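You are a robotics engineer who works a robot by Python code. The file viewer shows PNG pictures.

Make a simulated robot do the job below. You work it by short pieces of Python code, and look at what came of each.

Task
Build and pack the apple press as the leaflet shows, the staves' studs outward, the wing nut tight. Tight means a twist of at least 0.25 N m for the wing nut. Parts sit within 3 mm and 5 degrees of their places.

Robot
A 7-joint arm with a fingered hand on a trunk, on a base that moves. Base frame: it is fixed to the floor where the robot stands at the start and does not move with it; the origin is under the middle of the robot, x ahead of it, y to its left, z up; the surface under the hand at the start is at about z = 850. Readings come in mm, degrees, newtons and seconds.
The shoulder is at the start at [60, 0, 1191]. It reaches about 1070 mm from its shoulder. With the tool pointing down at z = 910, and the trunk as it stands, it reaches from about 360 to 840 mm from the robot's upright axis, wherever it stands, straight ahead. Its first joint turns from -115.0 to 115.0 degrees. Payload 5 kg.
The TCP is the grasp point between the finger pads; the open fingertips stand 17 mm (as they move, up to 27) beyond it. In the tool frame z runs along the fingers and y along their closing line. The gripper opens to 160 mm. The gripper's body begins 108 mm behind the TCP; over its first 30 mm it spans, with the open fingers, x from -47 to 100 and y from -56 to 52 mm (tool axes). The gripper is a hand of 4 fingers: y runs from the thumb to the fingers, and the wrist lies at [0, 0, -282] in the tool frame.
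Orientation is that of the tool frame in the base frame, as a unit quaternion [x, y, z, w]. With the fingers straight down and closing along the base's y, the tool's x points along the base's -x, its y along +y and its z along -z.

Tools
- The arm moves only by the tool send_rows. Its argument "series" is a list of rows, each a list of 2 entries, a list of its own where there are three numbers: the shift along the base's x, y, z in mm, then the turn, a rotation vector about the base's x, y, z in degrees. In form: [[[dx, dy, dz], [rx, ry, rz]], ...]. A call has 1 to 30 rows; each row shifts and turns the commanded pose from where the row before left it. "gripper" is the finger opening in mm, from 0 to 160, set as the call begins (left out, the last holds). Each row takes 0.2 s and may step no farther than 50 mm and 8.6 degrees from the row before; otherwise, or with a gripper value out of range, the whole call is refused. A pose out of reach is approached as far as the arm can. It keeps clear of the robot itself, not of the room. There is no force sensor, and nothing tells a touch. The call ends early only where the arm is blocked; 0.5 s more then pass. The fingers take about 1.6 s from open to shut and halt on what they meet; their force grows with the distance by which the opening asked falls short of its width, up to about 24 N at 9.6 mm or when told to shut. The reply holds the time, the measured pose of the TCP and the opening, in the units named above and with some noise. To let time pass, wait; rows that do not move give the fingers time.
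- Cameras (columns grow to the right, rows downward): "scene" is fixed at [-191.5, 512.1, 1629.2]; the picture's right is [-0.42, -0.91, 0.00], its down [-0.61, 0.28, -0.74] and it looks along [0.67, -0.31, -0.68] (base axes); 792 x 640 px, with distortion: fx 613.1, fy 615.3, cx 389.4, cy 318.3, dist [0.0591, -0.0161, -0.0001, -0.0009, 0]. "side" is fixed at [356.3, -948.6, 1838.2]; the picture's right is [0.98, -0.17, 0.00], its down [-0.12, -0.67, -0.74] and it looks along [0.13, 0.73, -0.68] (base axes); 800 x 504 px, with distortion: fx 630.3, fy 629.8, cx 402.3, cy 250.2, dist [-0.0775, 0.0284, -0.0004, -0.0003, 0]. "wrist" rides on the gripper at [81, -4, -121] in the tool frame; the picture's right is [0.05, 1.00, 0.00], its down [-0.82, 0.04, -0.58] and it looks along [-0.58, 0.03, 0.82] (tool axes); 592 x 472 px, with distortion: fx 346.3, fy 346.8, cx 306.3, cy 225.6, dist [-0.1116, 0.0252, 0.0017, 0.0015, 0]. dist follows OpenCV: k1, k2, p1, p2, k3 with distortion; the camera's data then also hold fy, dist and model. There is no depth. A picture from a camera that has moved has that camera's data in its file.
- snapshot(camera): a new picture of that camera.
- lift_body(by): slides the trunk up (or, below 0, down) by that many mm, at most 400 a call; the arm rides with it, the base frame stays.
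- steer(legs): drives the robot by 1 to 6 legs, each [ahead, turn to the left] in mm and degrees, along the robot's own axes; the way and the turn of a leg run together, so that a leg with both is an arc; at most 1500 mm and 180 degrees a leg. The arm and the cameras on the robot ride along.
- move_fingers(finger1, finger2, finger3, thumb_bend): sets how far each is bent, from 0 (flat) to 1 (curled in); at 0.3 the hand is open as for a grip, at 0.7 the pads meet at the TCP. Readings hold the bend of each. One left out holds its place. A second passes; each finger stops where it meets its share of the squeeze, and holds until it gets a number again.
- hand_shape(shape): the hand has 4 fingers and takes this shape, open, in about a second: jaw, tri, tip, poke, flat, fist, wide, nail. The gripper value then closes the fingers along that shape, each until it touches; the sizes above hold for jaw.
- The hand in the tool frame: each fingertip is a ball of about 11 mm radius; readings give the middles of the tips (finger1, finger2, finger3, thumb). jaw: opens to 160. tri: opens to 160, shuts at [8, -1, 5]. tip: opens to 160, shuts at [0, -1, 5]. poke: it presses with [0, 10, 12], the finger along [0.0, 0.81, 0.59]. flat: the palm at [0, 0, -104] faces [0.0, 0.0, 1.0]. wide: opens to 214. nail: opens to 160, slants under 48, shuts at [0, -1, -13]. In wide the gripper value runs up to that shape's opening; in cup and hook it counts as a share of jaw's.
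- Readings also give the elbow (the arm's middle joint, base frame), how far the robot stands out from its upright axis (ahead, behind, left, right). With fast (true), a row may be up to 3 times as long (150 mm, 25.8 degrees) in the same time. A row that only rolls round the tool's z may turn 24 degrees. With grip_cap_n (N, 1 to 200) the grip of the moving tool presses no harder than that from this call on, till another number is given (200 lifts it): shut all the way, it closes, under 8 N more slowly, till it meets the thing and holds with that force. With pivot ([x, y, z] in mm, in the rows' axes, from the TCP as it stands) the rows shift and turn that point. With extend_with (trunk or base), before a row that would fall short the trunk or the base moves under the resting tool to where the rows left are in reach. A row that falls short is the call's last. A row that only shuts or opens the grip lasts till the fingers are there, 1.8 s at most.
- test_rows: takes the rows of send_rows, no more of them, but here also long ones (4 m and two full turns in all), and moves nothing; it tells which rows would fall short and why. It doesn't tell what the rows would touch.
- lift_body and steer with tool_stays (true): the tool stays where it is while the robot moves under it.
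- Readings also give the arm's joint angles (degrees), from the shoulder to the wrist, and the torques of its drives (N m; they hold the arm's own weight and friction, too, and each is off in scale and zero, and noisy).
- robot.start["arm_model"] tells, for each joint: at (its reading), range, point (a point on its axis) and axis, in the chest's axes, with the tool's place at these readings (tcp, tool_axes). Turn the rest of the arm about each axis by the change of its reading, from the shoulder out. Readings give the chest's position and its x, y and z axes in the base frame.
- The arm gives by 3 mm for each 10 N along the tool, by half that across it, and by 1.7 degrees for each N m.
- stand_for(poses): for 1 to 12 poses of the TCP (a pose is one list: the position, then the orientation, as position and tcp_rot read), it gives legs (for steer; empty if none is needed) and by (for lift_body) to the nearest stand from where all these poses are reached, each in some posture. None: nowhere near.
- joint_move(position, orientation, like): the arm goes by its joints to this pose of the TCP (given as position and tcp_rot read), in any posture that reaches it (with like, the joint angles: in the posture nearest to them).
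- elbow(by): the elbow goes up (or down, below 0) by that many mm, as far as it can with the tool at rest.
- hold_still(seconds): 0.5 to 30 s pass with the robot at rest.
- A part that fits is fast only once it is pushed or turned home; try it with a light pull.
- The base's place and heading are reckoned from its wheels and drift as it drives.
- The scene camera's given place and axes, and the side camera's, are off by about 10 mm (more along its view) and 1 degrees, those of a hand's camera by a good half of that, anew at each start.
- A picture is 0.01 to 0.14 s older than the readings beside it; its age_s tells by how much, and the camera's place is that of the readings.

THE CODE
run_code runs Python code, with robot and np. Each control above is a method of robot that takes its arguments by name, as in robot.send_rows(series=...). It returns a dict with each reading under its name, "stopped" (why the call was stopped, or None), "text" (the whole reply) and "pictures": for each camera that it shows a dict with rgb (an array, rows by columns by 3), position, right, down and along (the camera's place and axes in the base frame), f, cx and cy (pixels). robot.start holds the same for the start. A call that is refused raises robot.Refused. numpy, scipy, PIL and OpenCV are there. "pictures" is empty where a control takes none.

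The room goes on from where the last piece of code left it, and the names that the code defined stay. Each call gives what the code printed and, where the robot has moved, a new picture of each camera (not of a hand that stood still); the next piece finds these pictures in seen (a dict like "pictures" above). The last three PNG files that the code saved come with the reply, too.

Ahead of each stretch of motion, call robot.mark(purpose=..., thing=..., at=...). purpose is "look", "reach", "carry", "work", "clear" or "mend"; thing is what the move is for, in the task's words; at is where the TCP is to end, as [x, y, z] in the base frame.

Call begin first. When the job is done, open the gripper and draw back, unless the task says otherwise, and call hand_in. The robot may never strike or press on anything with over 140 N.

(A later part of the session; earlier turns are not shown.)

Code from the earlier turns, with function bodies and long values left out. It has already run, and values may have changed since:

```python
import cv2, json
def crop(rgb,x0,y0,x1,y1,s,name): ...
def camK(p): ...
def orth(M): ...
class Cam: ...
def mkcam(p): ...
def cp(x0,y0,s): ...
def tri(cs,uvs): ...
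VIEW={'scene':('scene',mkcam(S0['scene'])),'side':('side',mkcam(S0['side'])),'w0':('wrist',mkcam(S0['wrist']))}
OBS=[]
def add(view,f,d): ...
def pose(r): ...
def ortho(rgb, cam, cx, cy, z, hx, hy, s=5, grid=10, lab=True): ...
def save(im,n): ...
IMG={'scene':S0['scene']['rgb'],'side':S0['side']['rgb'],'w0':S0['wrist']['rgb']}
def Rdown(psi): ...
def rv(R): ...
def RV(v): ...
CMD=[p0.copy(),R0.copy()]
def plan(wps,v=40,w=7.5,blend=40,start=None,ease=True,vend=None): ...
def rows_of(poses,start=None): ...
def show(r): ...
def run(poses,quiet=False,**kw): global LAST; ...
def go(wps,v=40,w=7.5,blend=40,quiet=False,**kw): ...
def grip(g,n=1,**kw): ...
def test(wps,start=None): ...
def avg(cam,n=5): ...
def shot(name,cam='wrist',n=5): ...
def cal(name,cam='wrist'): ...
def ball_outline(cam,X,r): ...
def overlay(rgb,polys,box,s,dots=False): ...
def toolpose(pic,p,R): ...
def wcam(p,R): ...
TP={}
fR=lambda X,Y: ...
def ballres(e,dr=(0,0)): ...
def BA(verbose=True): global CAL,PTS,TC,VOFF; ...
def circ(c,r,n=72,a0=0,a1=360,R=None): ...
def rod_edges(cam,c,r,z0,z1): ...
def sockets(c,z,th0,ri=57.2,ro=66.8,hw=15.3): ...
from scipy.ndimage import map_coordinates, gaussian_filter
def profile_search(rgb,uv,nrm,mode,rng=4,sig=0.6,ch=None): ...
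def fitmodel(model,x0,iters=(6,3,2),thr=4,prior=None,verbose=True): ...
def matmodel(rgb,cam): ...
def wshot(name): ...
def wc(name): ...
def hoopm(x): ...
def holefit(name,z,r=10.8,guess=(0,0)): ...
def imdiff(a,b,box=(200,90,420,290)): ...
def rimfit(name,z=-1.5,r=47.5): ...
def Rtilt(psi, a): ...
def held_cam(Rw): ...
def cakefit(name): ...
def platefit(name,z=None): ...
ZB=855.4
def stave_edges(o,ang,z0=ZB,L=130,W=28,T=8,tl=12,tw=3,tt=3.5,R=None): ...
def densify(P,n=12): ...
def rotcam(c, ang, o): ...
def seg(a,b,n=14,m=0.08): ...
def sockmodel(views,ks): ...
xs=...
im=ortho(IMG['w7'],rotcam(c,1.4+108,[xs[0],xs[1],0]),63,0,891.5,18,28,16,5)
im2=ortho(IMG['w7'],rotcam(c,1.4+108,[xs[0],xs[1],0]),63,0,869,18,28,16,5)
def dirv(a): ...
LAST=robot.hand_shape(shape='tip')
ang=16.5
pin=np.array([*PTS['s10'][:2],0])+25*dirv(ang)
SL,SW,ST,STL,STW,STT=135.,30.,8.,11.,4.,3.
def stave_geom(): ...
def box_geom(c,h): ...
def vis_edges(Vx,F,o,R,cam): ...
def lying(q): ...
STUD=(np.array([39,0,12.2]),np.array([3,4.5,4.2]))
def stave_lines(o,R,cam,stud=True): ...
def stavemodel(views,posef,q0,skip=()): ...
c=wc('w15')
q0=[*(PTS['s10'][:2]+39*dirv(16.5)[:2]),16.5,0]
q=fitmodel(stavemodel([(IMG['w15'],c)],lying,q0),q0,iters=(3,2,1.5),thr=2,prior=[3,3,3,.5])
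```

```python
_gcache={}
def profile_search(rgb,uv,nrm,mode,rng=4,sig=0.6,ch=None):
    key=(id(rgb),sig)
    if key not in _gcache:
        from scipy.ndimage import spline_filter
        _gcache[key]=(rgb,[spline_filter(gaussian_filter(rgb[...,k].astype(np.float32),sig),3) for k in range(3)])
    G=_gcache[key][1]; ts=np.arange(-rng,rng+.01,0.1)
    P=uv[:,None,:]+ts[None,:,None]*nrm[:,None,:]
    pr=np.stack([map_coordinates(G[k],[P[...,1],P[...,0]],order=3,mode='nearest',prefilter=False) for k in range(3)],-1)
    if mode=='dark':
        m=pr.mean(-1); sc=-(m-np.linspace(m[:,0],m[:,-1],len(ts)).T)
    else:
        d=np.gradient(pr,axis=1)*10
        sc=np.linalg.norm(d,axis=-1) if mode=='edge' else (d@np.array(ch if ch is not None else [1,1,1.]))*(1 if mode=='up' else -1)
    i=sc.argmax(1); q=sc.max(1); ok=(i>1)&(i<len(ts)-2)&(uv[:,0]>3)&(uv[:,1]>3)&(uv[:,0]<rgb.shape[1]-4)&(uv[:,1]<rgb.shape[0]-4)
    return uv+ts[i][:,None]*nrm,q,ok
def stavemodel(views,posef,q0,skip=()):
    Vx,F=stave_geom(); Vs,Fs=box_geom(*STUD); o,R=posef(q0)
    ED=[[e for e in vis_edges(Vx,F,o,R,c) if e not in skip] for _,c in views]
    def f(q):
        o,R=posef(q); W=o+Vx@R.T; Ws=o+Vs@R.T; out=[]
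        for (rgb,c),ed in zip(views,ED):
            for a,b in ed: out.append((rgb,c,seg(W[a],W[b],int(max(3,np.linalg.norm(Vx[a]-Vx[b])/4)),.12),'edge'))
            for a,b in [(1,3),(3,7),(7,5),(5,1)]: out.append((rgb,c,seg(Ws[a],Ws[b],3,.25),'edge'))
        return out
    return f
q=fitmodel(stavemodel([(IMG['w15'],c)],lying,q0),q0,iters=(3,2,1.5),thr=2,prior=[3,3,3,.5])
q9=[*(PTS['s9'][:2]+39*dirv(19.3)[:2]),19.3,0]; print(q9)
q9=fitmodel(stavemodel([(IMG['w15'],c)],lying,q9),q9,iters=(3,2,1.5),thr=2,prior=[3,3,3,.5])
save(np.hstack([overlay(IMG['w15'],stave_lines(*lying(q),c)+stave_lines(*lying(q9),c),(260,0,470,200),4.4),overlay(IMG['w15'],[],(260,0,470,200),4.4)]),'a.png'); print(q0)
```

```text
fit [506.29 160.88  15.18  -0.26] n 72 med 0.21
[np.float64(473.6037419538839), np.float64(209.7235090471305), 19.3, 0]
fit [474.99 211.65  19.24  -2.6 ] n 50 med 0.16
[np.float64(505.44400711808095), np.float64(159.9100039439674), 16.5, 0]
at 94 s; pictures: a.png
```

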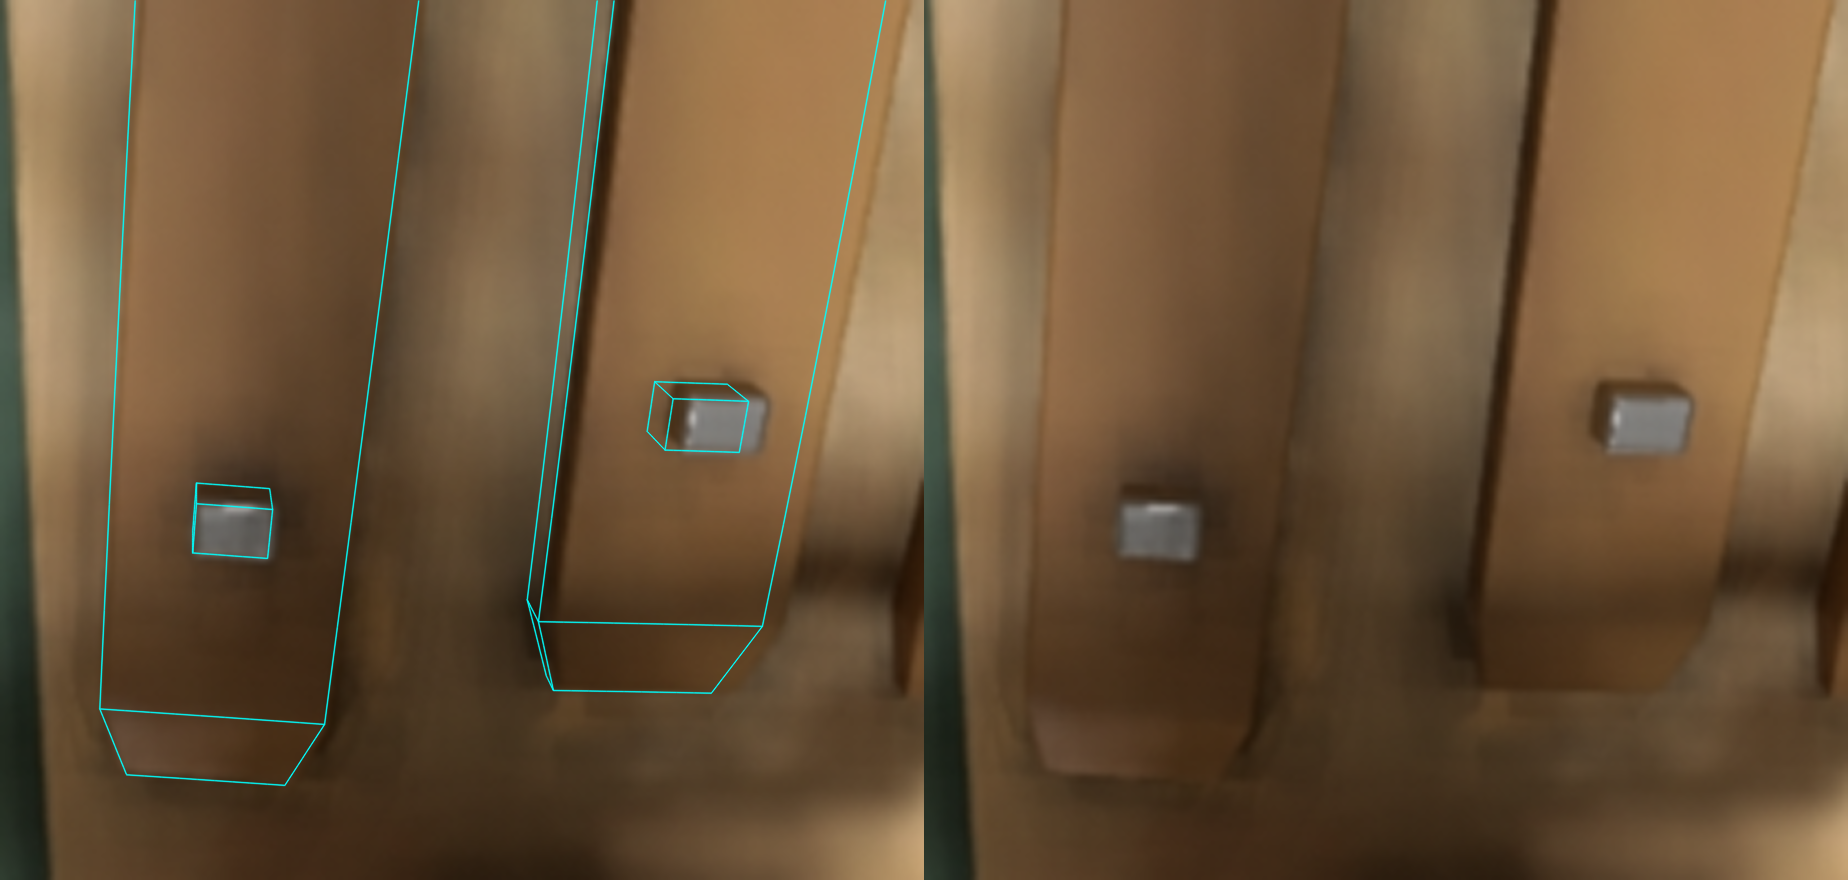

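```python
def find_stud(rgb,cam,X,ang):
    s=8; im=ortho(rgb,rotcam(cam,ang,[X[0],X[1],0]),0,0,X[2],12,13,s,0).astype(np.float32)
    g=(im[...,2]+5)/(im[...,0]+5)   # blue/red: high on the grey stud top
    k=np.zeros((int(9*s),int(12*s)),np.float32); k[:]=-1; k[int(1.5*s):int(7.5*s),int(1.5*s):int(10.5*s)]=1; k-=k.mean()
    res=cv2.matchTemplate(g,k,cv2.TM_CCOEFF_NORMED); _,mx,_,loc=cv2.minMaxLoc(res)
    du=12-(loc[1]+k.shape[0]/2)/s; dv=13-(loc[0]+k.shape[1]/2)/s
    return X+du*dirv(ang)+dv*dirv(ang+90),mx
OBS[:]=[o for o in OBS if not(o[1][0]=='s' and o[1][1:].isdigit() and VIEW[o[0]][0]=='wrist')]
for v in ['w0','w1','w2','w10','w13','w15','g1','g2','g11','g12','g21','g22']:
    c=wc(v); out=[]
    for i in range(1,11):
        X=PTS['s%d'%i]; uv=c.proj(X)[0]
        if not(8<uv[0]<584 and 8<uv[1]<464) or (X-c.t)@c.R[:,2]<50: continue
        Y,mx=find_stud(IMG[v],c,X,19.3 if i!=10 else 16)
        if mx>0.75 and np.linalg.norm(Y-c.t)<420:
            VIEW[v]=('wrist',wcam(*TP[v])); OBS.append((v,'s%d'%i,c.proj(Y)[0])); out.append((i,round(mx,2),(Y-X)[:2].round(1).tolist()))
    print(v,out)
add('w15',lambda x,y:(x,y),dict(washer=(334,320.5),block=(414.5,350.5),nut=(382,252),b1FR=(281,336.5),lfR=(264.5,349)))
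save(overlay(IMG['w15'],[np.array([[334,320.5],[414.5,350.5],[382,252],[281,336.5],[264.5,349]])],(250,200,470,380),6,True),'a.png')
BA()
```

```text
w0 [(10, 0.88, [0.7, 0.2])]
w1 [(7, 0.88, [-0.2, -0.6]), (8, 0.88, [-0.0, -1.1]), (9, 0.88, [0.3, -1.1]), (10, 0.87, [0.1, -1.7])]
w2 [(3, 0.87, [-1.1, 0.8]), (4, 0.9, [-1.1, 0.8]), (5, 0.87, [-1.5, -0.4]), (7, 0.86, [-1.9, -0.7]), (8, 0.82, [-1.8, -0.8]), (9, 0.76, [-1.6, -1.6])]
w10 [(1, 0.84, [-0.7, 0.4]), (2, 0.89, [-1.0, -0.2]), (6, 0.8, [-0.7, -0.8]), (7, 0.78, [-1.3, -2.0])]
w13 [(6, 0.89, [0.5, -0.7]), (7, 0.9, [-0.1, -1.1])]
w15 [(8, 0.91, [-0.2, 2.7]), (9, 0.91, [0.3, 2.9]), (10, 0.88, [0.3, 2.0])]
g1 [(4, 0.89, [0.2, 0.5])]
g2 [(3, 0.85, [-0.5, 1.4]), (4, 0.89, [-0.5, 1.3])]
g11 [(2, 0.89, [-0.3, 0.0])]
g12 [(1, 0.79, [-0.7, 0.4]), (2, 0.89, [-1.1, -0.3])]
g21 [(7, 0.9, [-0.6, -0.6])]
g22 [(6, 0.88, [-0.2, -0.1]), (7, 0.9, [-0.7, -0.9])]
cost 75.98819777112385 476
[[ -7.45  -2.59 -11.51  -0.41   0.34  -0.95]
 [  5.23  -0.29  -2.71  -0.2    0.01  -0.42]
 [ -2.4    0.54  -0.66   0.17   0.39   0.06]]
sd [0.36 0.28 0.34 0.08 0.1  0.08]
W [[-0.01 -0.   -0.56 -0.01  0.06 -0.02]
 [ 0.3  -0.56 -0.79 -0.07  0.08  0.07]
 [ 0.73  0.71  0.63  0.08  0.01 -0.06]
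 [ 0.08 -0.36  0.01  0.08  0.04 -0.04]
 [ 0.24  0.04  0.07 -0.01  0.06 -0.02]
 [-0.1  -0.58 -0.35  0.09 -0.04  0.04]
 [-0.85 -0.41 -0.19 -0.02 -0.16 -0.04]
 [-0.15  0.05 -0.13 -0.   -0.03 -0.01]
 [-0.    0.58  0.34 -0.07  0.03 -0.05]
 [-0.12  0.12 -0.1  -0.01 -0.02 -0.01]
 [ 0.22  0.09  0.16 -0.01  0.05 -0.01]
 [-0.09 -0.18 -0.08  0.02 -0.02  0.02]
 [-0.02 -0.29  0.11  0.04  0.01  0.03]]
ball [-0.08  0.16  0.43  0.18 -0.07 -0.22  0.08  0.05 -0.08 -0.65 -0.14 -0.01  0.03 -0.02 -0.36 -0.04  0.06 -0.21 -0.33 -0.21]
b1FL [499.26 661.   855.43] [1.  0.8 0.6] []
b1FR [665.42 191.61 855.57] [0.6 0.5 0.6] [('w2', [-0.8, -1.0])]
b1NL [190.39 552.46 855.5 ] [0.7 0.7 0.6] []
b1NR [354.44  82.5  855.51] [0.6 0.7 0.6] []
b2FL [919.85 -97.62 855.41] [1.2 1.  0.6] [('w1', [-0.2, 1.0])]
b2FR [ 987.62 -296.23  855.47] [1.7 1.6 0.6] []
b2NL [ 505.72 -242.65  855.43] [1.1 1.1 0.6] []
b2NR [ 575.38 -439.04  855.47] [1.3 1.4 0.6] []
block [593.7  274.4  898.97] [0.4 0.4 0.5] []
cakeF [ 870.75 -183.39  895.98] [1.1 1.2 0.8] []
cakeN [ 596.49 -321.31  895.99] [1.2 1.2 0.8] []
lfR [689.82 183.62 854.45] [0.6 0.5 0.7] [('w1', [-0.1, 1.0])]
mat1 [446.19 574.21 874.33] [0.8 0.7 0.8] []
mat2 [485.85 461.64 874.32] [0.4 0.4 0.8] []
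nut [528.73 217.6  882.55] [0.4 0.4 0.5] []
plate [524.32 348.19 880.79] [0.4 0.4 0.6] []
s1 [310.12 560.05 872.53] [0.5 0.5 0.5] []
s10 [468.02 149.26 872.61] [0.5 0.4 0.5] []
s2 [325.95 514.6  872.63] [0.4 0.5 0.5] []
s3 [341.75 469.23 872.56] [0.5 0.5 0.5] []
s4 [357.72 423.76 872.6 ] [0.4 0.5 0.5] []
s5 [308.66 341.28 872.6 ] [0.5 0.6 0.5] []
s6 [389.23 333.32 872.55] [0.4 0.4 0.5] []
s7 [405.03 288.22 872.65] [0.4 0.4 0.5] []
s8 [420.87 243.04 872.57] [0.4 0.5 0.5] []
s9 [436.87 197.75 872.69] [0.4 0.4 0.5] []
spT [ 701.28    0.35 1042.3 ] [0.7 0.7 0.7] []
spoutL [582.2  -26.5  880.07] [0.7 0.7 0.8] []
spoutR [593.47 -55.58 880.2 ] [0.8 0.7 0.8] [('scene', [0.1, 0.8]), ('side', [0.9, -0.1])]
washer [612.5  220.33 871.13] [0.5 0.5 0.7] []
scene [ 0.58 -0.36]; scene [ 1.44 -0.13]; scene [ 1.59 -0.11]; scene [ 0.   -1.13]; side [-1.46 -1.7 ];
at 94 s; pictures: a.png
```

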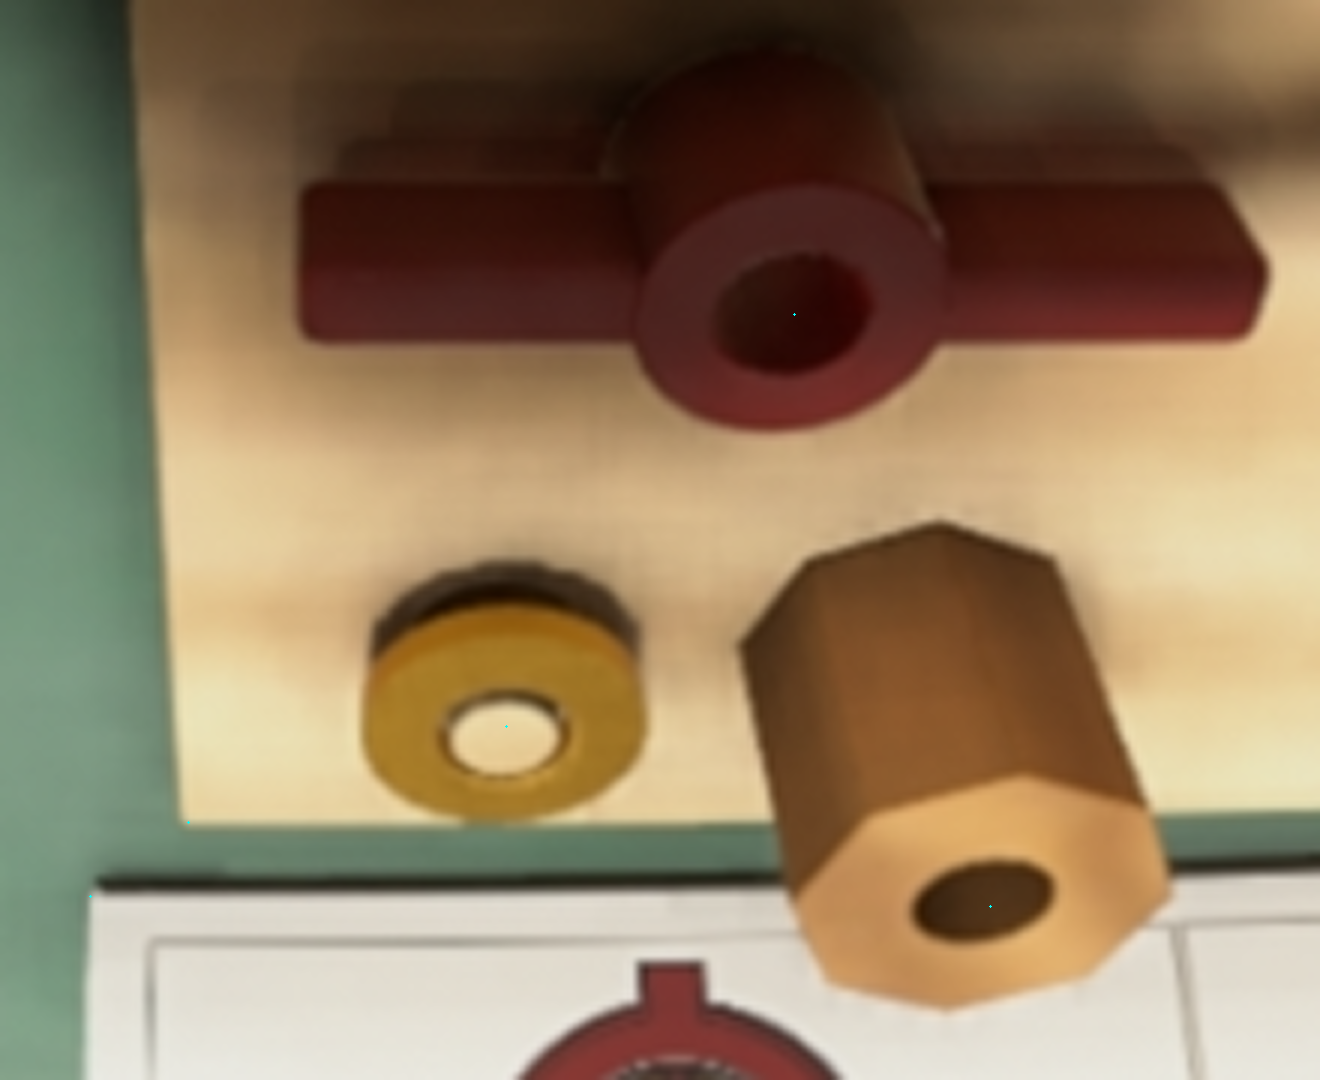

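```python
OBS[:]=[o for o in OBS if not(o[0]=='w15' and o[1] in('washer','block','nut','b1FR','lfR'))]
add('w15',cp(250,200,6),dict(washer=(504,733),block=(984,899),nut=(793,313),b1FR=(181,825)))
BA(False); ZB=855.5; STUD=(np.array([39,0,12.5]),np.array([3,4.5,4.5]))
for k in ['s10','s9','washer','block','nut','spT','b1FR']: print(k,PTS[k])
views=[(IMG[v],VOFF[v]) for v in('w15','w1','w0')]
q0=[*(PTS['s10'][:2]+39*dirv(16)[:2]),16,0]
q=fitmodel(stavemodel(views,lying,q0),q0,iters=(2,1.5),thr=2,prior=[1,1,3,.1])
q9=[*(PTS['s9'][:2]+39*dirv(19.3)[:2]),19.3,0]; print(q9)
q9=fitmodel(stavemodel(views,lying,q9),q9,iters=(2,1.5),thr=2,prior=[1,1,3,.1])
c=VOFF['w15']
save(np.hstack([overlay(IMG['w15'],stave_lines(*lying(q),c)+stave_lines(*lying(q9),c),(260,0,470,200),4.4),overlay(IMG['w1'],stave_lines(*lying(q),VOFF['w1'])+stave_lines(*lying(q9),VOFF['w1']),(60,60,225,220),5.5)]),'a.png'); print(q0)
```

```text
cost 68.89720975827784 474
[[ -7.74  -1.98 -11.41  -0.38   0.35  -0.94]
 [  5.05  -0.59  -2.97  -0.21   0.02  -0.42]
 [ -2.53   0.5   -0.67   0.16   0.42   0.08]]
sd [0.36 0.28 0.34 0.08 0.1  0.08]
W [[-0.02 -0.04 -0.52 -0.02  0.03 -0.02]
 [ 0.26 -0.59 -0.93 -0.08  0.08  0.08]
 [ 0.79  0.66  0.64  0.08 -0.   -0.08]
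 [ 0.06 -0.34  0.01  0.08  0.03 -0.04]
 [ 0.24  0.05  0.05 -0.01  0.06 -0.03]
 [-0.11 -0.59 -0.37  0.09 -0.04  0.04]
 [-1.   -0.33 -0.09 -0.   -0.09 -0.02]
 [-0.16  0.05 -0.14 -0.   -0.03 -0.01]
 [-0.01  0.57  0.32 -0.06  0.03 -0.05]
 [-0.12  0.14 -0.1  -0.02 -0.02 -0.01]
 [ 0.21  0.1   0.16 -0.01  0.05 -0.01]
 [-0.1  -0.18 -0.08  0.02 -0.02  0.02]
 [-0.03 -0.3   0.1   0.04  0.    0.03]]
ball [-0.07  0.17  0.44  0.19 -0.06 -0.21  0.09  0.05 -0.08 -0.63 -0.13 -0.01  0.02 -0.04 -0.34 -0.05  0.05 -0.2  -0.31 -0.24]
s10 [468.03 149.32 872.63]
s9 [436.87 197.85 872.71]
washer [612.57 220.26 871.79]
block [593.9  274.18 898.42]
nut [528.75 217.57 882.44]
spT [ 701.22    0.26 1042.32]
b1FR [665.8  191.27 855.66]
fit [505.43 159.31  15.13   1.55] n 247 med 0.21
[np.float64(473.67656676213545), np.float64(210.7409371370217), 19.3, 0]
fit [473.44 210.71  19.27   2.02] n 263 med 0.21
[np.float64(505.51554793239535), np.float64(160.07170722067528), 16, 0]
at 94 s; pictures: a.png
```

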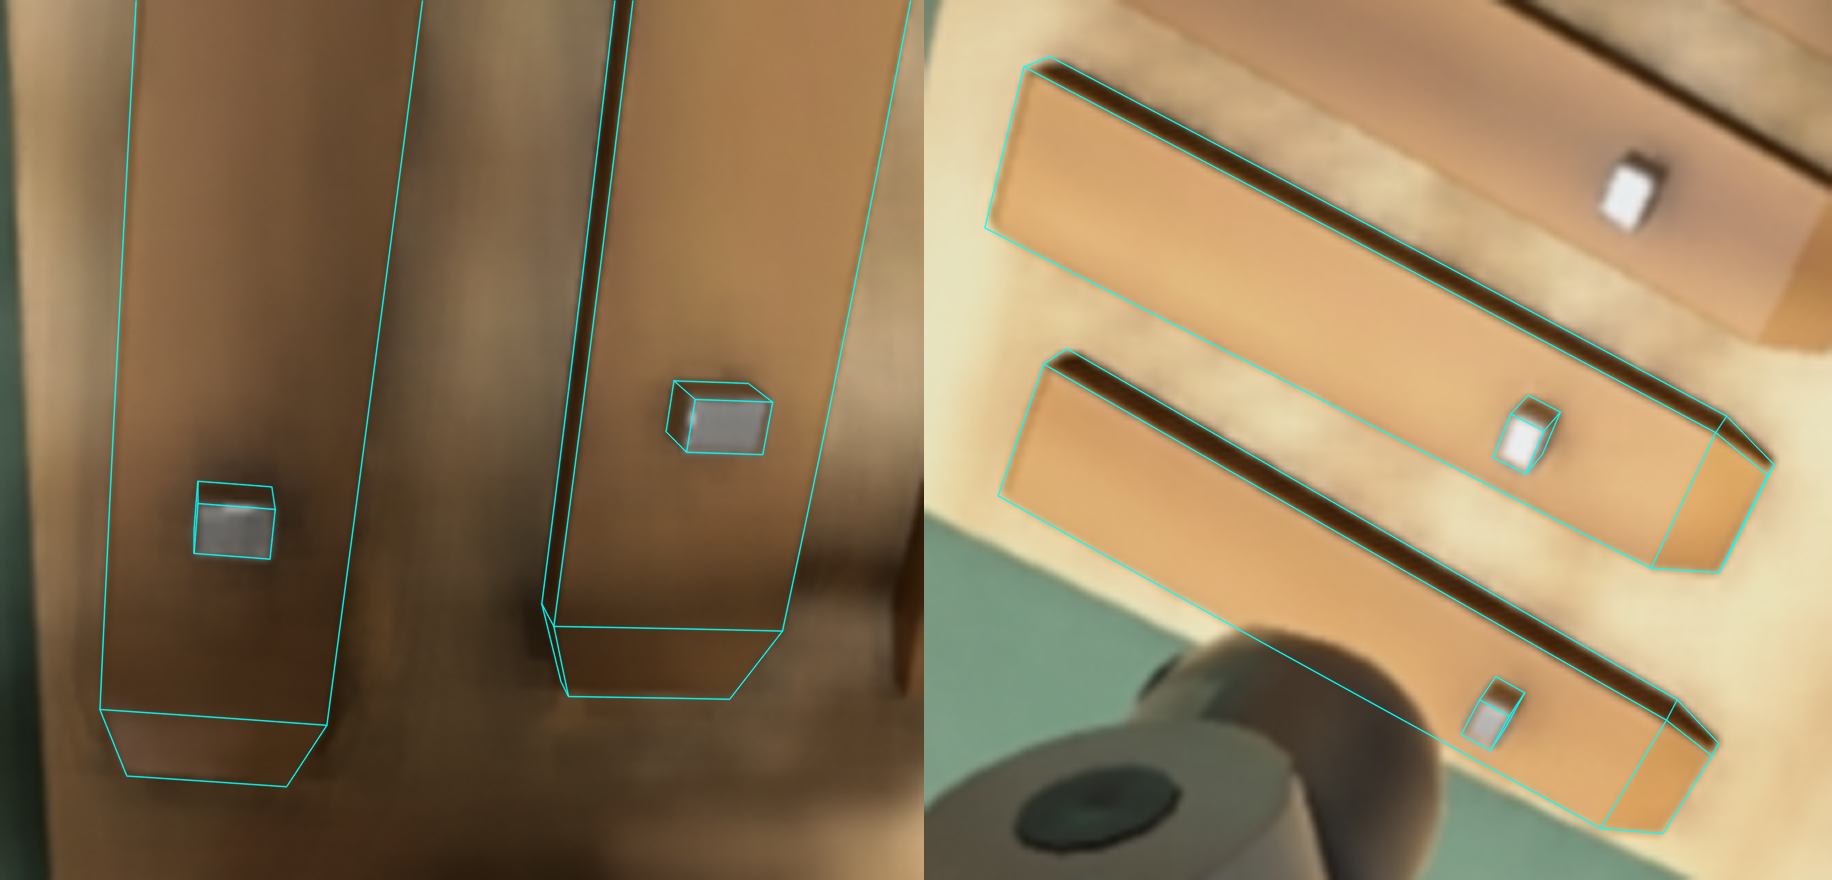

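```python
def geomfit(ids,vnames):
    Q={i:[*(PTS['s%d'%i][:2]+39*dirv(19.3)[:2]),19.3,0] for i in ids}
    def setg(x):
        global SL,SW,ST,STL,STW,STT,STUD
        SL,SW,ST,STL,STW,STT=x[:6]; STUD=(np.array([x[6],0,(x[7]+ST)/2]),np.array([3,4.5,(x[7]-ST)/2]))
    x0=np.r_[134,29.5,9,11,4,3,39,16.5,0.7,np.ravel([Q[i][:3] for i in ids])]
    setg(x0); Vx,F=stave_geom()
    ED={(i,v):vis_edges(Vx,F,*lying(Q[i]),VOFF[v]) for i in ids for v in vnames[i]}
    def f(x):
        setg(x); Vx,F=stave_geom(); Vs,_=box_geom(*STUD); out=[]
        for j,i in enumerate(ids):
            o,R=lying([*x[9+3*j:12+3*j],x[8]]); W=o+Vx@R.T; Ws=o+Vs@R.T
            for v in vnames[i]:
                for a,b in ED[i,v]: out.append((IMG[v],VOFF[v],seg(W[a],W[b],14 if {a,b} in({2,3},{4,5},{8,9},{10,11}) else 5,.12),'edge'))
                for a,b in [(1,3),(3,7),(7,5),(5,1)]: out.append((IMG[v],VOFF[v],seg(Ws[a],Ws[b],3,.25),'edge'))
        return out
    x=fitmodel(f,x0,iters=(2,1.5,1.2),thr=3,prior=[5]*len(x0)); setg(x); return x
x=geomfit([7,8,9,4,2],{7:['w1','w13','g22'],8:['w1','w15'],9:['w1','w15','w0'],4:['w2','g2','g1'],2:['w10','g12','g11']})
```

```text
fit [134.19  30.05   8.85  10.96   3.15   4.02  38.41  15.94   1.35 441.44 301.11  19.29 457.27 255.86  19.31 473.18 210.78  19.41 393.99 436.93  19.42 362.28
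 527.6   19.32] n 1002 med 0.15
at 94 s; pictures: none, as the robot has not moved
```

```python
SL,SW,ST,STL,STW,STT=134.2,30.,8.9,11.,3.1,4.; STUD=(np.array([38.4,0,12.45]),np.array([3,4.5,3.55])); ZB=856.7
views=[(IMG[v],VOFF[v]) for v in('w15','w1','w0')]
q=fitmodel(stavemodel(views,lying,q0),q0,iters=(2,1.5),thr=2,prior=[1,1,3,.02])
STV={10:q}
pin=np.array([q[0],q[1],0])-14*dirv(q[2]); Rp=Rdown(q[2]+90); print(pin)
go([((pin[0]+.5,pin[1]-.3,888),Rp)],v=9,gripper=38)
wshot('p1'); print(TP['p1'][0])
c=wc('p1')
qq=fitmodel(stavemodel([(IMG['p1'],c)],lying,q),q,iters=(4,2,1.5),thr=2,prior=[3,3,3,.3])
save(overlay(IMG['p1'],stave_lines(*lying(qq),c),(180,0,460,300),4),'a.png')
```

```text
fit [505.25 159.09  14.9    0.01] n 246 med 0.24
[491.72 155.49   0.  ]
t 96.2 stop None p [491.  154.8 890. ] err [-1.22 -0.39  2.  ] [-0.33 -0.16 -0.19] gap 68.5 
  J [-10.5, 32.2, 10.8, 119.9, -21.3, 33.5, -82.4] T [-0.92, -29.85, 0.38, -7.21, -0.05, -0.07, -0.08] tips [[30.1, 123.6, -13.4], [0.3, 37.0, 6.1], [-29.6, 125.2, -14.4], [-1.0, -55.4, 4.1]]
[491.27 154.62 889.92]
fit [504.55 159.5   15.03   0.16] n 63 med 0.21
at 97 s; pictures: scene, wrist, side, a.png
```

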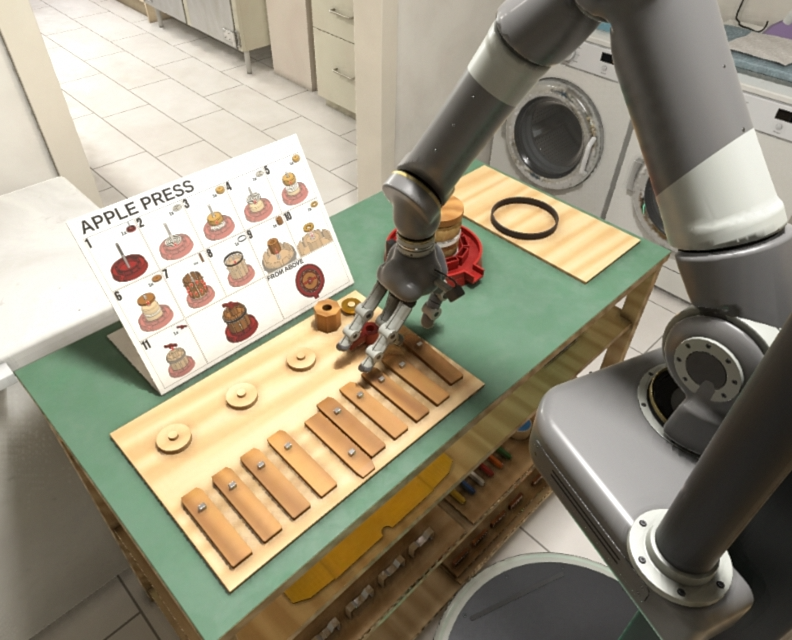

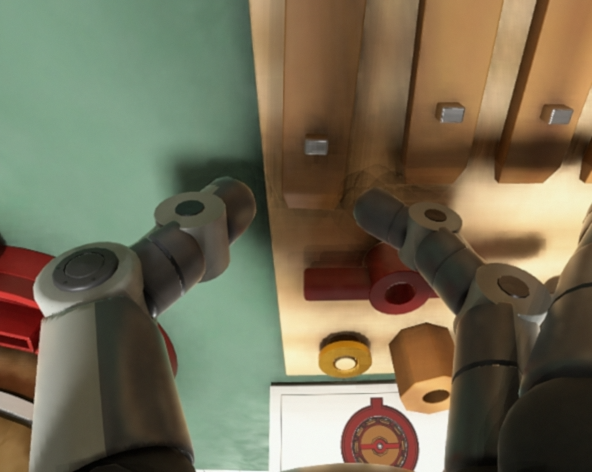

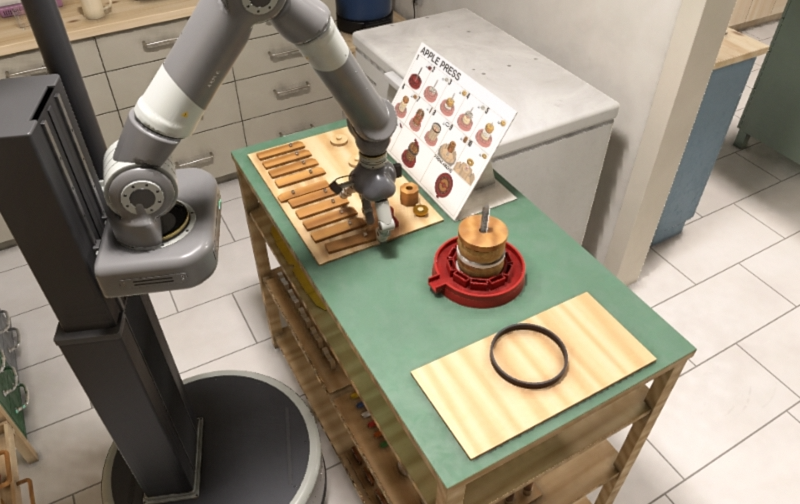

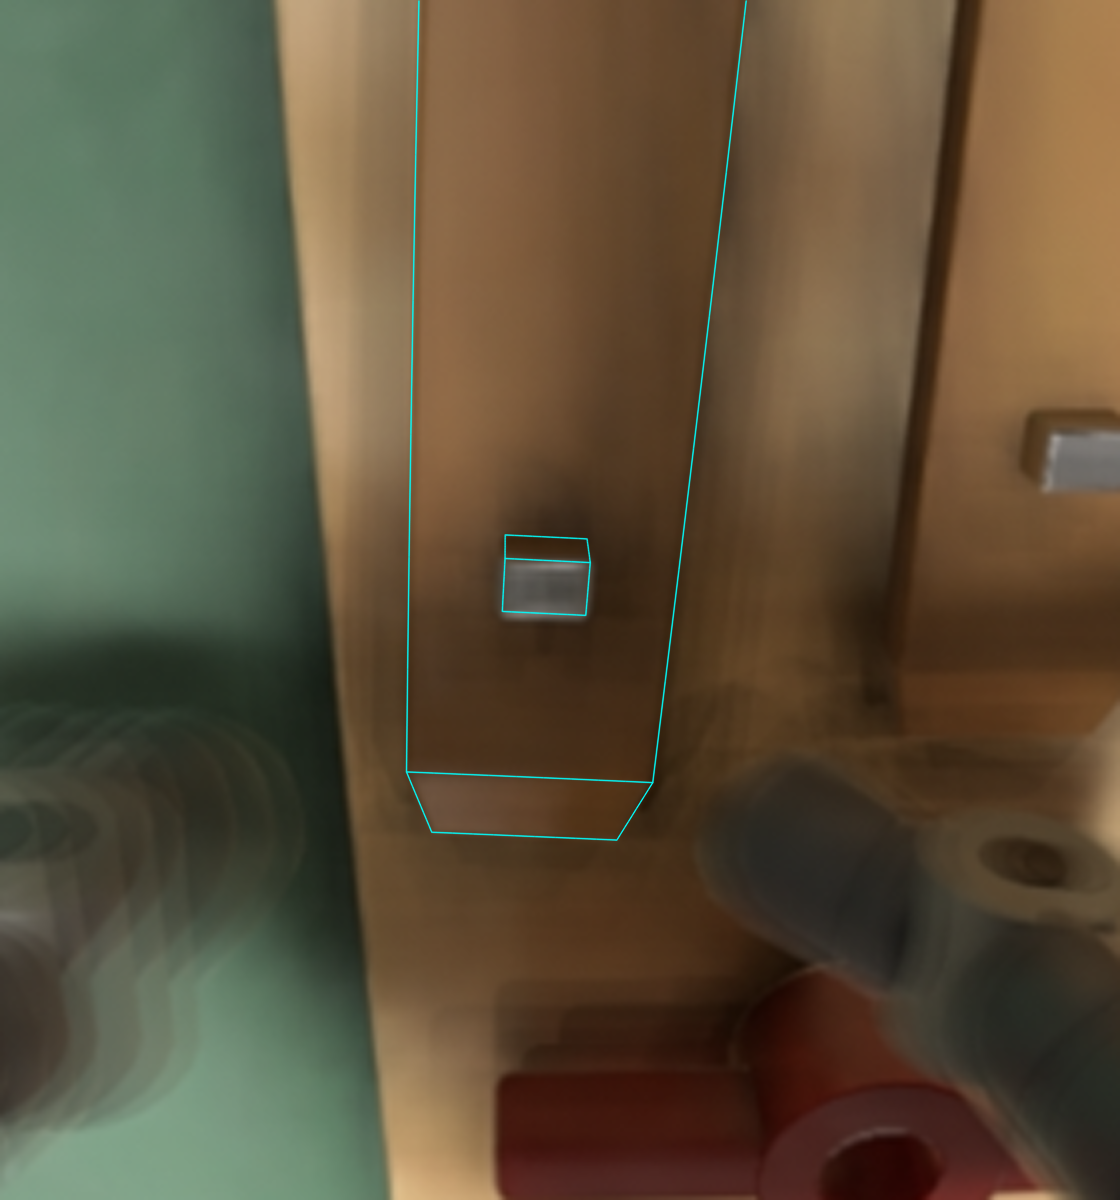

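```python
go([((pin[0]+.7,pin[1]+.2,872.5),Rp)],v=8)
r=grip(20,2,grip_cap_n=2)
wshot('p2'); print(TP['p2'][0], robot.snapshot(camera='wrist')['text'])
save(overlay(IMG['p2'],[],(180,60,460,300),4),'a.png')
```

```text
t 97.8 stop None p [491.4 155.5 876.9] err [-1.02 -0.19  4.4 ] [-0.31 -0.27 -0.08] gap 40.0 
  J [-11.0, 34.1, 10.4, 119.6, -21.4, 31.6, -81.3] T [0.58, -26.55, 0.26, -6.57, 0.0, -0.1, -0.04] tips [[29.8, 122.6, -13.0], [-0.4, 29.1, 6.0], [-30.3, 123.6, -14.1], [-0.6, -31.9, 4.1]]
t 99.3 stop None p [491.1 156.  877. ] err [-1.32  0.31  4.5 ] [ 0.01 -0.11 -0.08] gap 26.7 
  J [-10.4, 34.1, 10.8, 119.8, -21.0, 31.4, -81.8] T [-0.11, -25.78, -0.79, -6.29, -0.16, 0.2, -0.1] tips [[29.7, 120.0, -10.3], [0.5, 27.1, 5.7], [-29.8, 121.0, -11.5], [-0.3, -23.7, 4.1]]
[491.64 156.64 876.35] taken
at 99 s; pictures: scene, wrist, side, a.png
```

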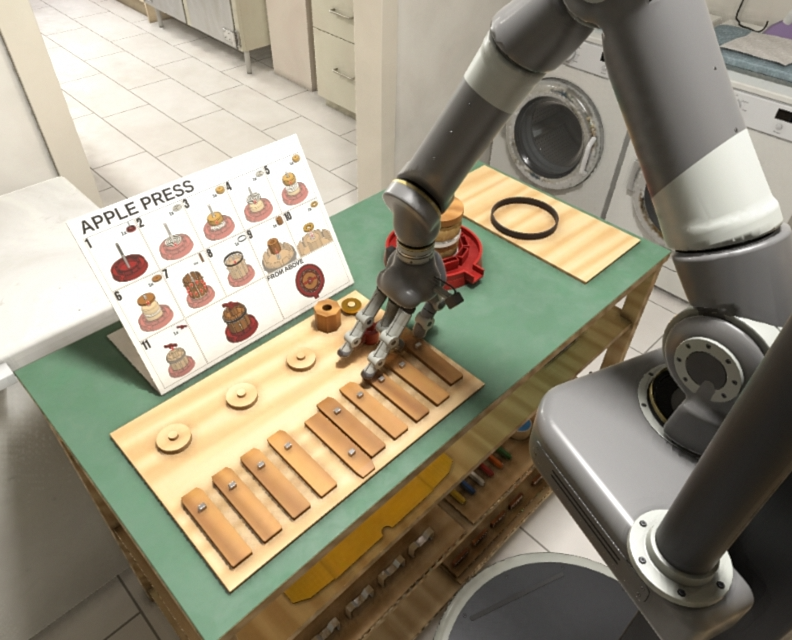

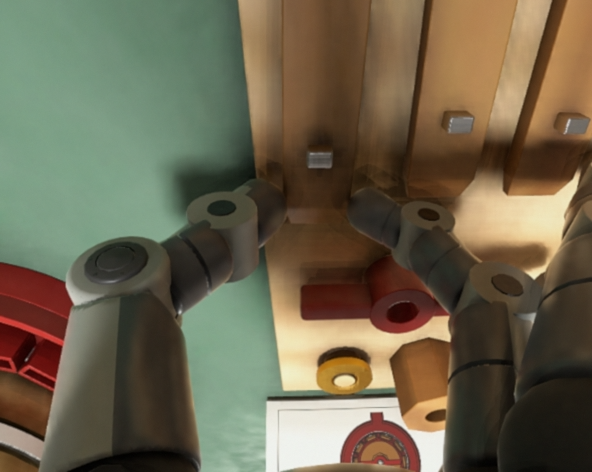

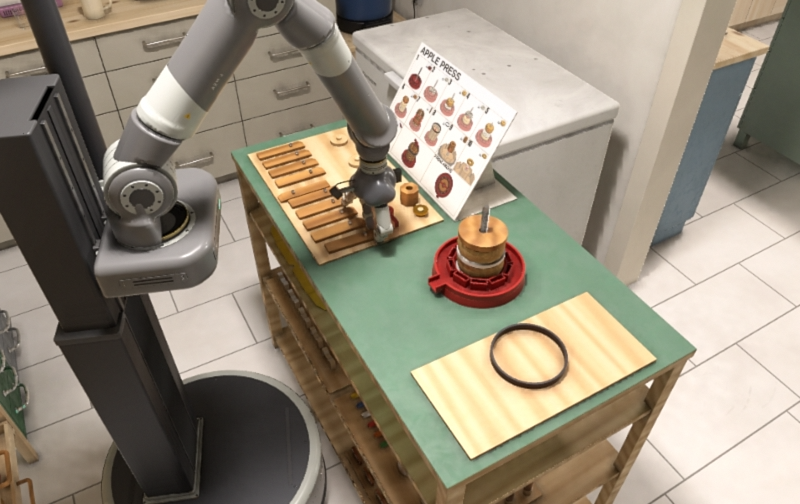

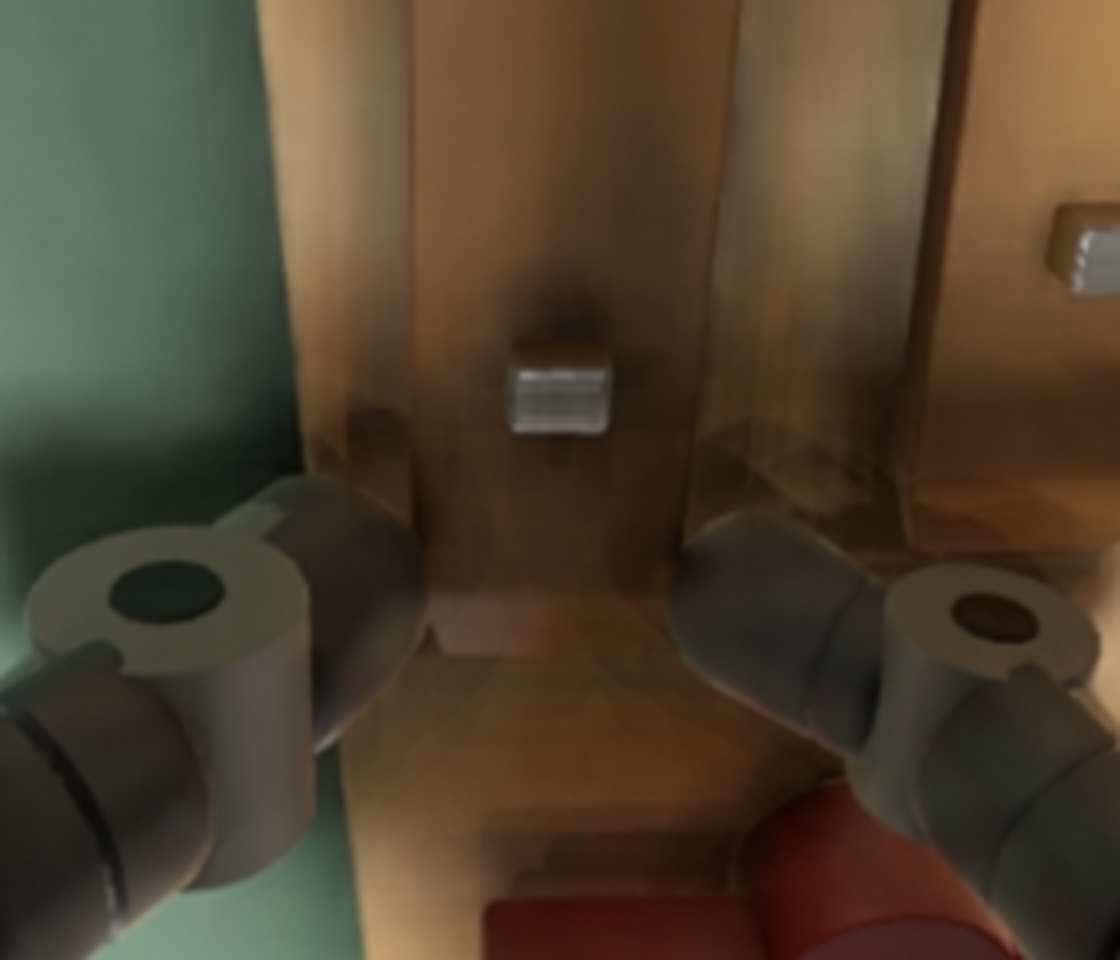

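```python
robot.mark(purpose='carry',thing='first stave',at=[pin[0]-7,pin[1]-2,915])
bdir=-dirv(q[2]); base=CMD[0].copy(); base[2]=875
def arcpt(th): return base+bdir*120*(1-np.cos(np.radians(th)))+np.array([0,0,120*np.sin(np.radians(th))])
run([(base+[0,0,1],Rp),(base+[0,0,3],Rp)]+[(arcpt(t),Rp) for t in (4,8,12,16,19,20)])
wshot('p3'); shot('sd','side',2); shot('sc','scene',2)
save(np.hstack([overlay(IMG['sd'],[],(290,170,430,280),6),overlay(IMG['sc'],[],(350,290,490,400),6)]),'a.png')
```

```text
t 101.4 stop None p [485.  153.5 917.3] err [-0.43 -0.33  1.26] [-0.1  -0.13 -0.19] gap 21.2 
  J [-9.1, 28.1, 12.4, 121.3, -21.0, 36.6, -84.2] T [-0.16, -27.55, 1.21, -8.8, -0.01, 0.18, -0.05] tips [[29.9, 123.2, -13.6], [0.5, 20.0, 5.5], [-29.6, 124.8, -14.9], [-0.3, -23.7, 4.1]]
at 101 s; pictures: scene, wrist, side, a.png
```

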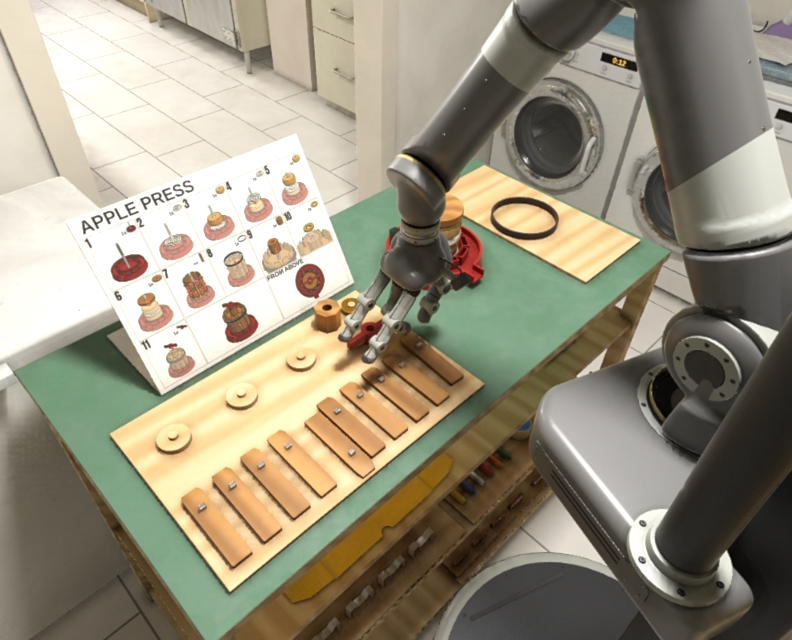

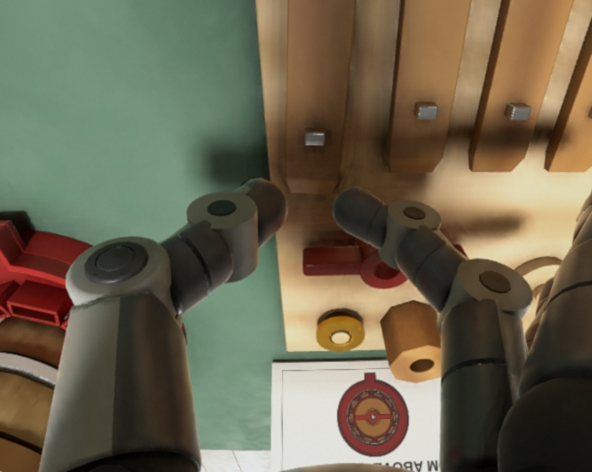

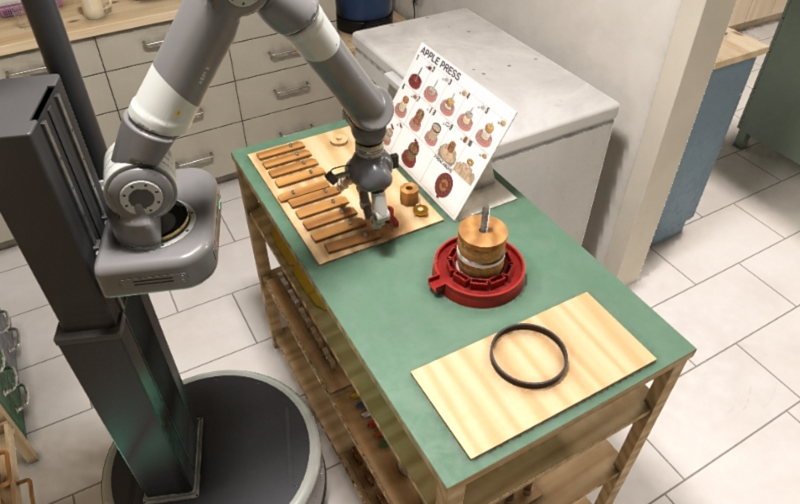

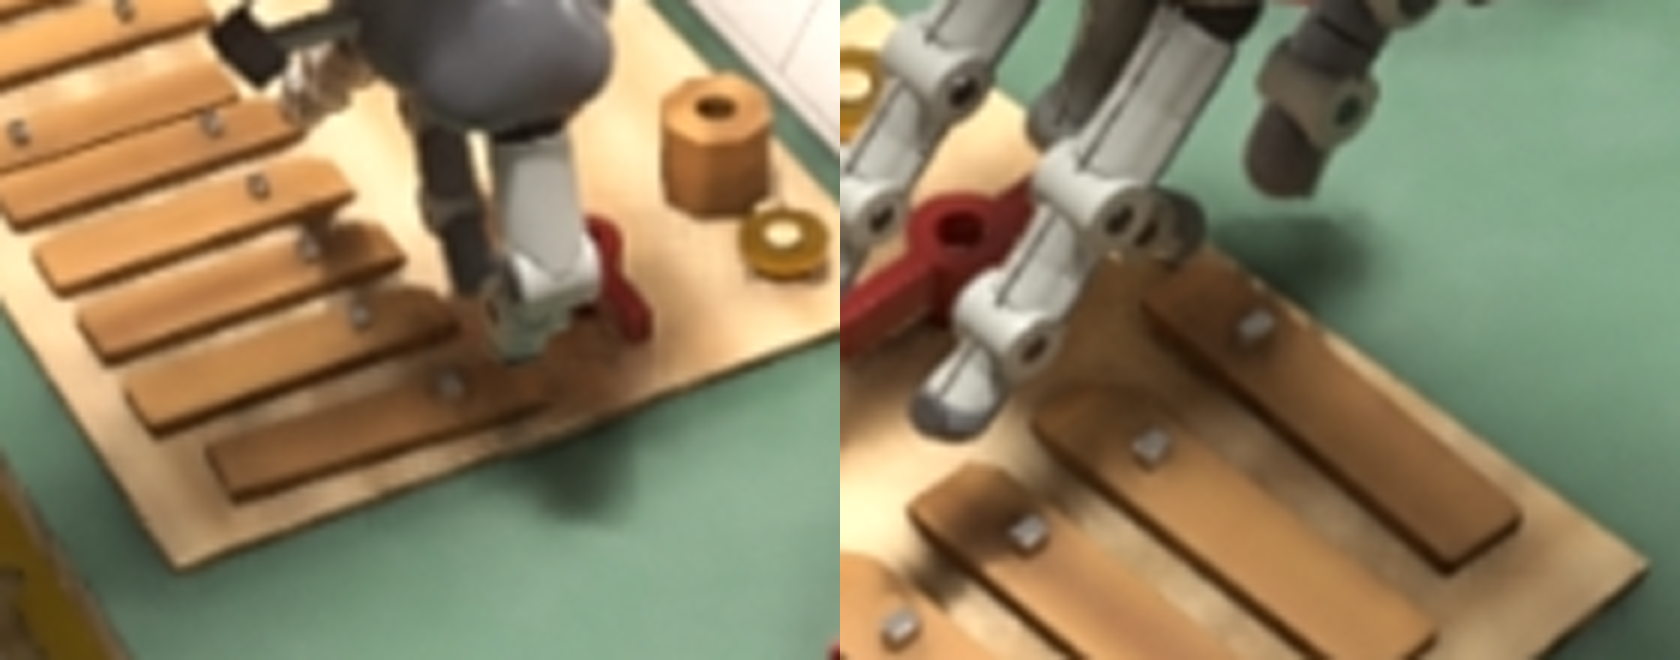

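```python
c=wc('p3')
q=fitmodel(stavemodel([(IMG['p3'],c)],lying,q),q,iters=(5,3,2,1.5),thr=2,prior=[3,3,3,.05])
save(overlay(IMG['p3'],stave_lines(*lying(q),c),(180,0,460,300),3),'a.png')
pin=np.array([q[0],q[1],0])-22*dirv(q[2]); Rp=Rdown(q[2]+90); print(pin)
robot.mark(purpose='mend',thing='first stave',at=[pin[0],pin[1],877])
go([((pin[0]+.7,pin[1],892),Rp),((pin[0]+.7,pin[1],876),Rp)],v=9,gripper=38,grip_cap_n=5)
r=grip(0,2)
wshot('p4'); print(TP['p4'][0])
```

```text
fit [504.16 160.94  15.74  -0.  ] n 72 med 0.38
[482.98 154.97   0.  ]
t 103.1 stop None p [483.4 154.8 877.1] err [-0.28 -0.17  1.1 ] [-0.34 -0.05  0.24] gap 37.0 
  J [-10.6, 33.3, 11.0, 121.2, -21.9, 31.1, -81.4] T [0.67, -30.53, 1.47, -6.93, 0.08, -0.12, 0.08] tips [[30.2, 116.5, -7.4], [0.0, 29.5, 5.6], [-29.6, 124.8, -14.9], [-0.9, -31.3, 3.6]]
t 104.4 stop None p [483.3 154.8 877.5] err [-0.38 -0.17  1.5 ] [-0.32 -0.16  0.13] gap 23.6 
  J [-10.6, 33.2, 11.0, 121.2, -22.0, 31.1, -81.4] T [0.28, -29.03, 0.88, -6.92, 0.0, 0.1, -0.07] tips [[29.9, 114.4, -5.7], [0.4, 22.6, 5.9], [-29.5, 116.6, -7.8], [0.3, -24.2, 4.5]]
[482.93 154.5  877.81]
at 104 s; pictures: scene, wrist, side, a.png
```

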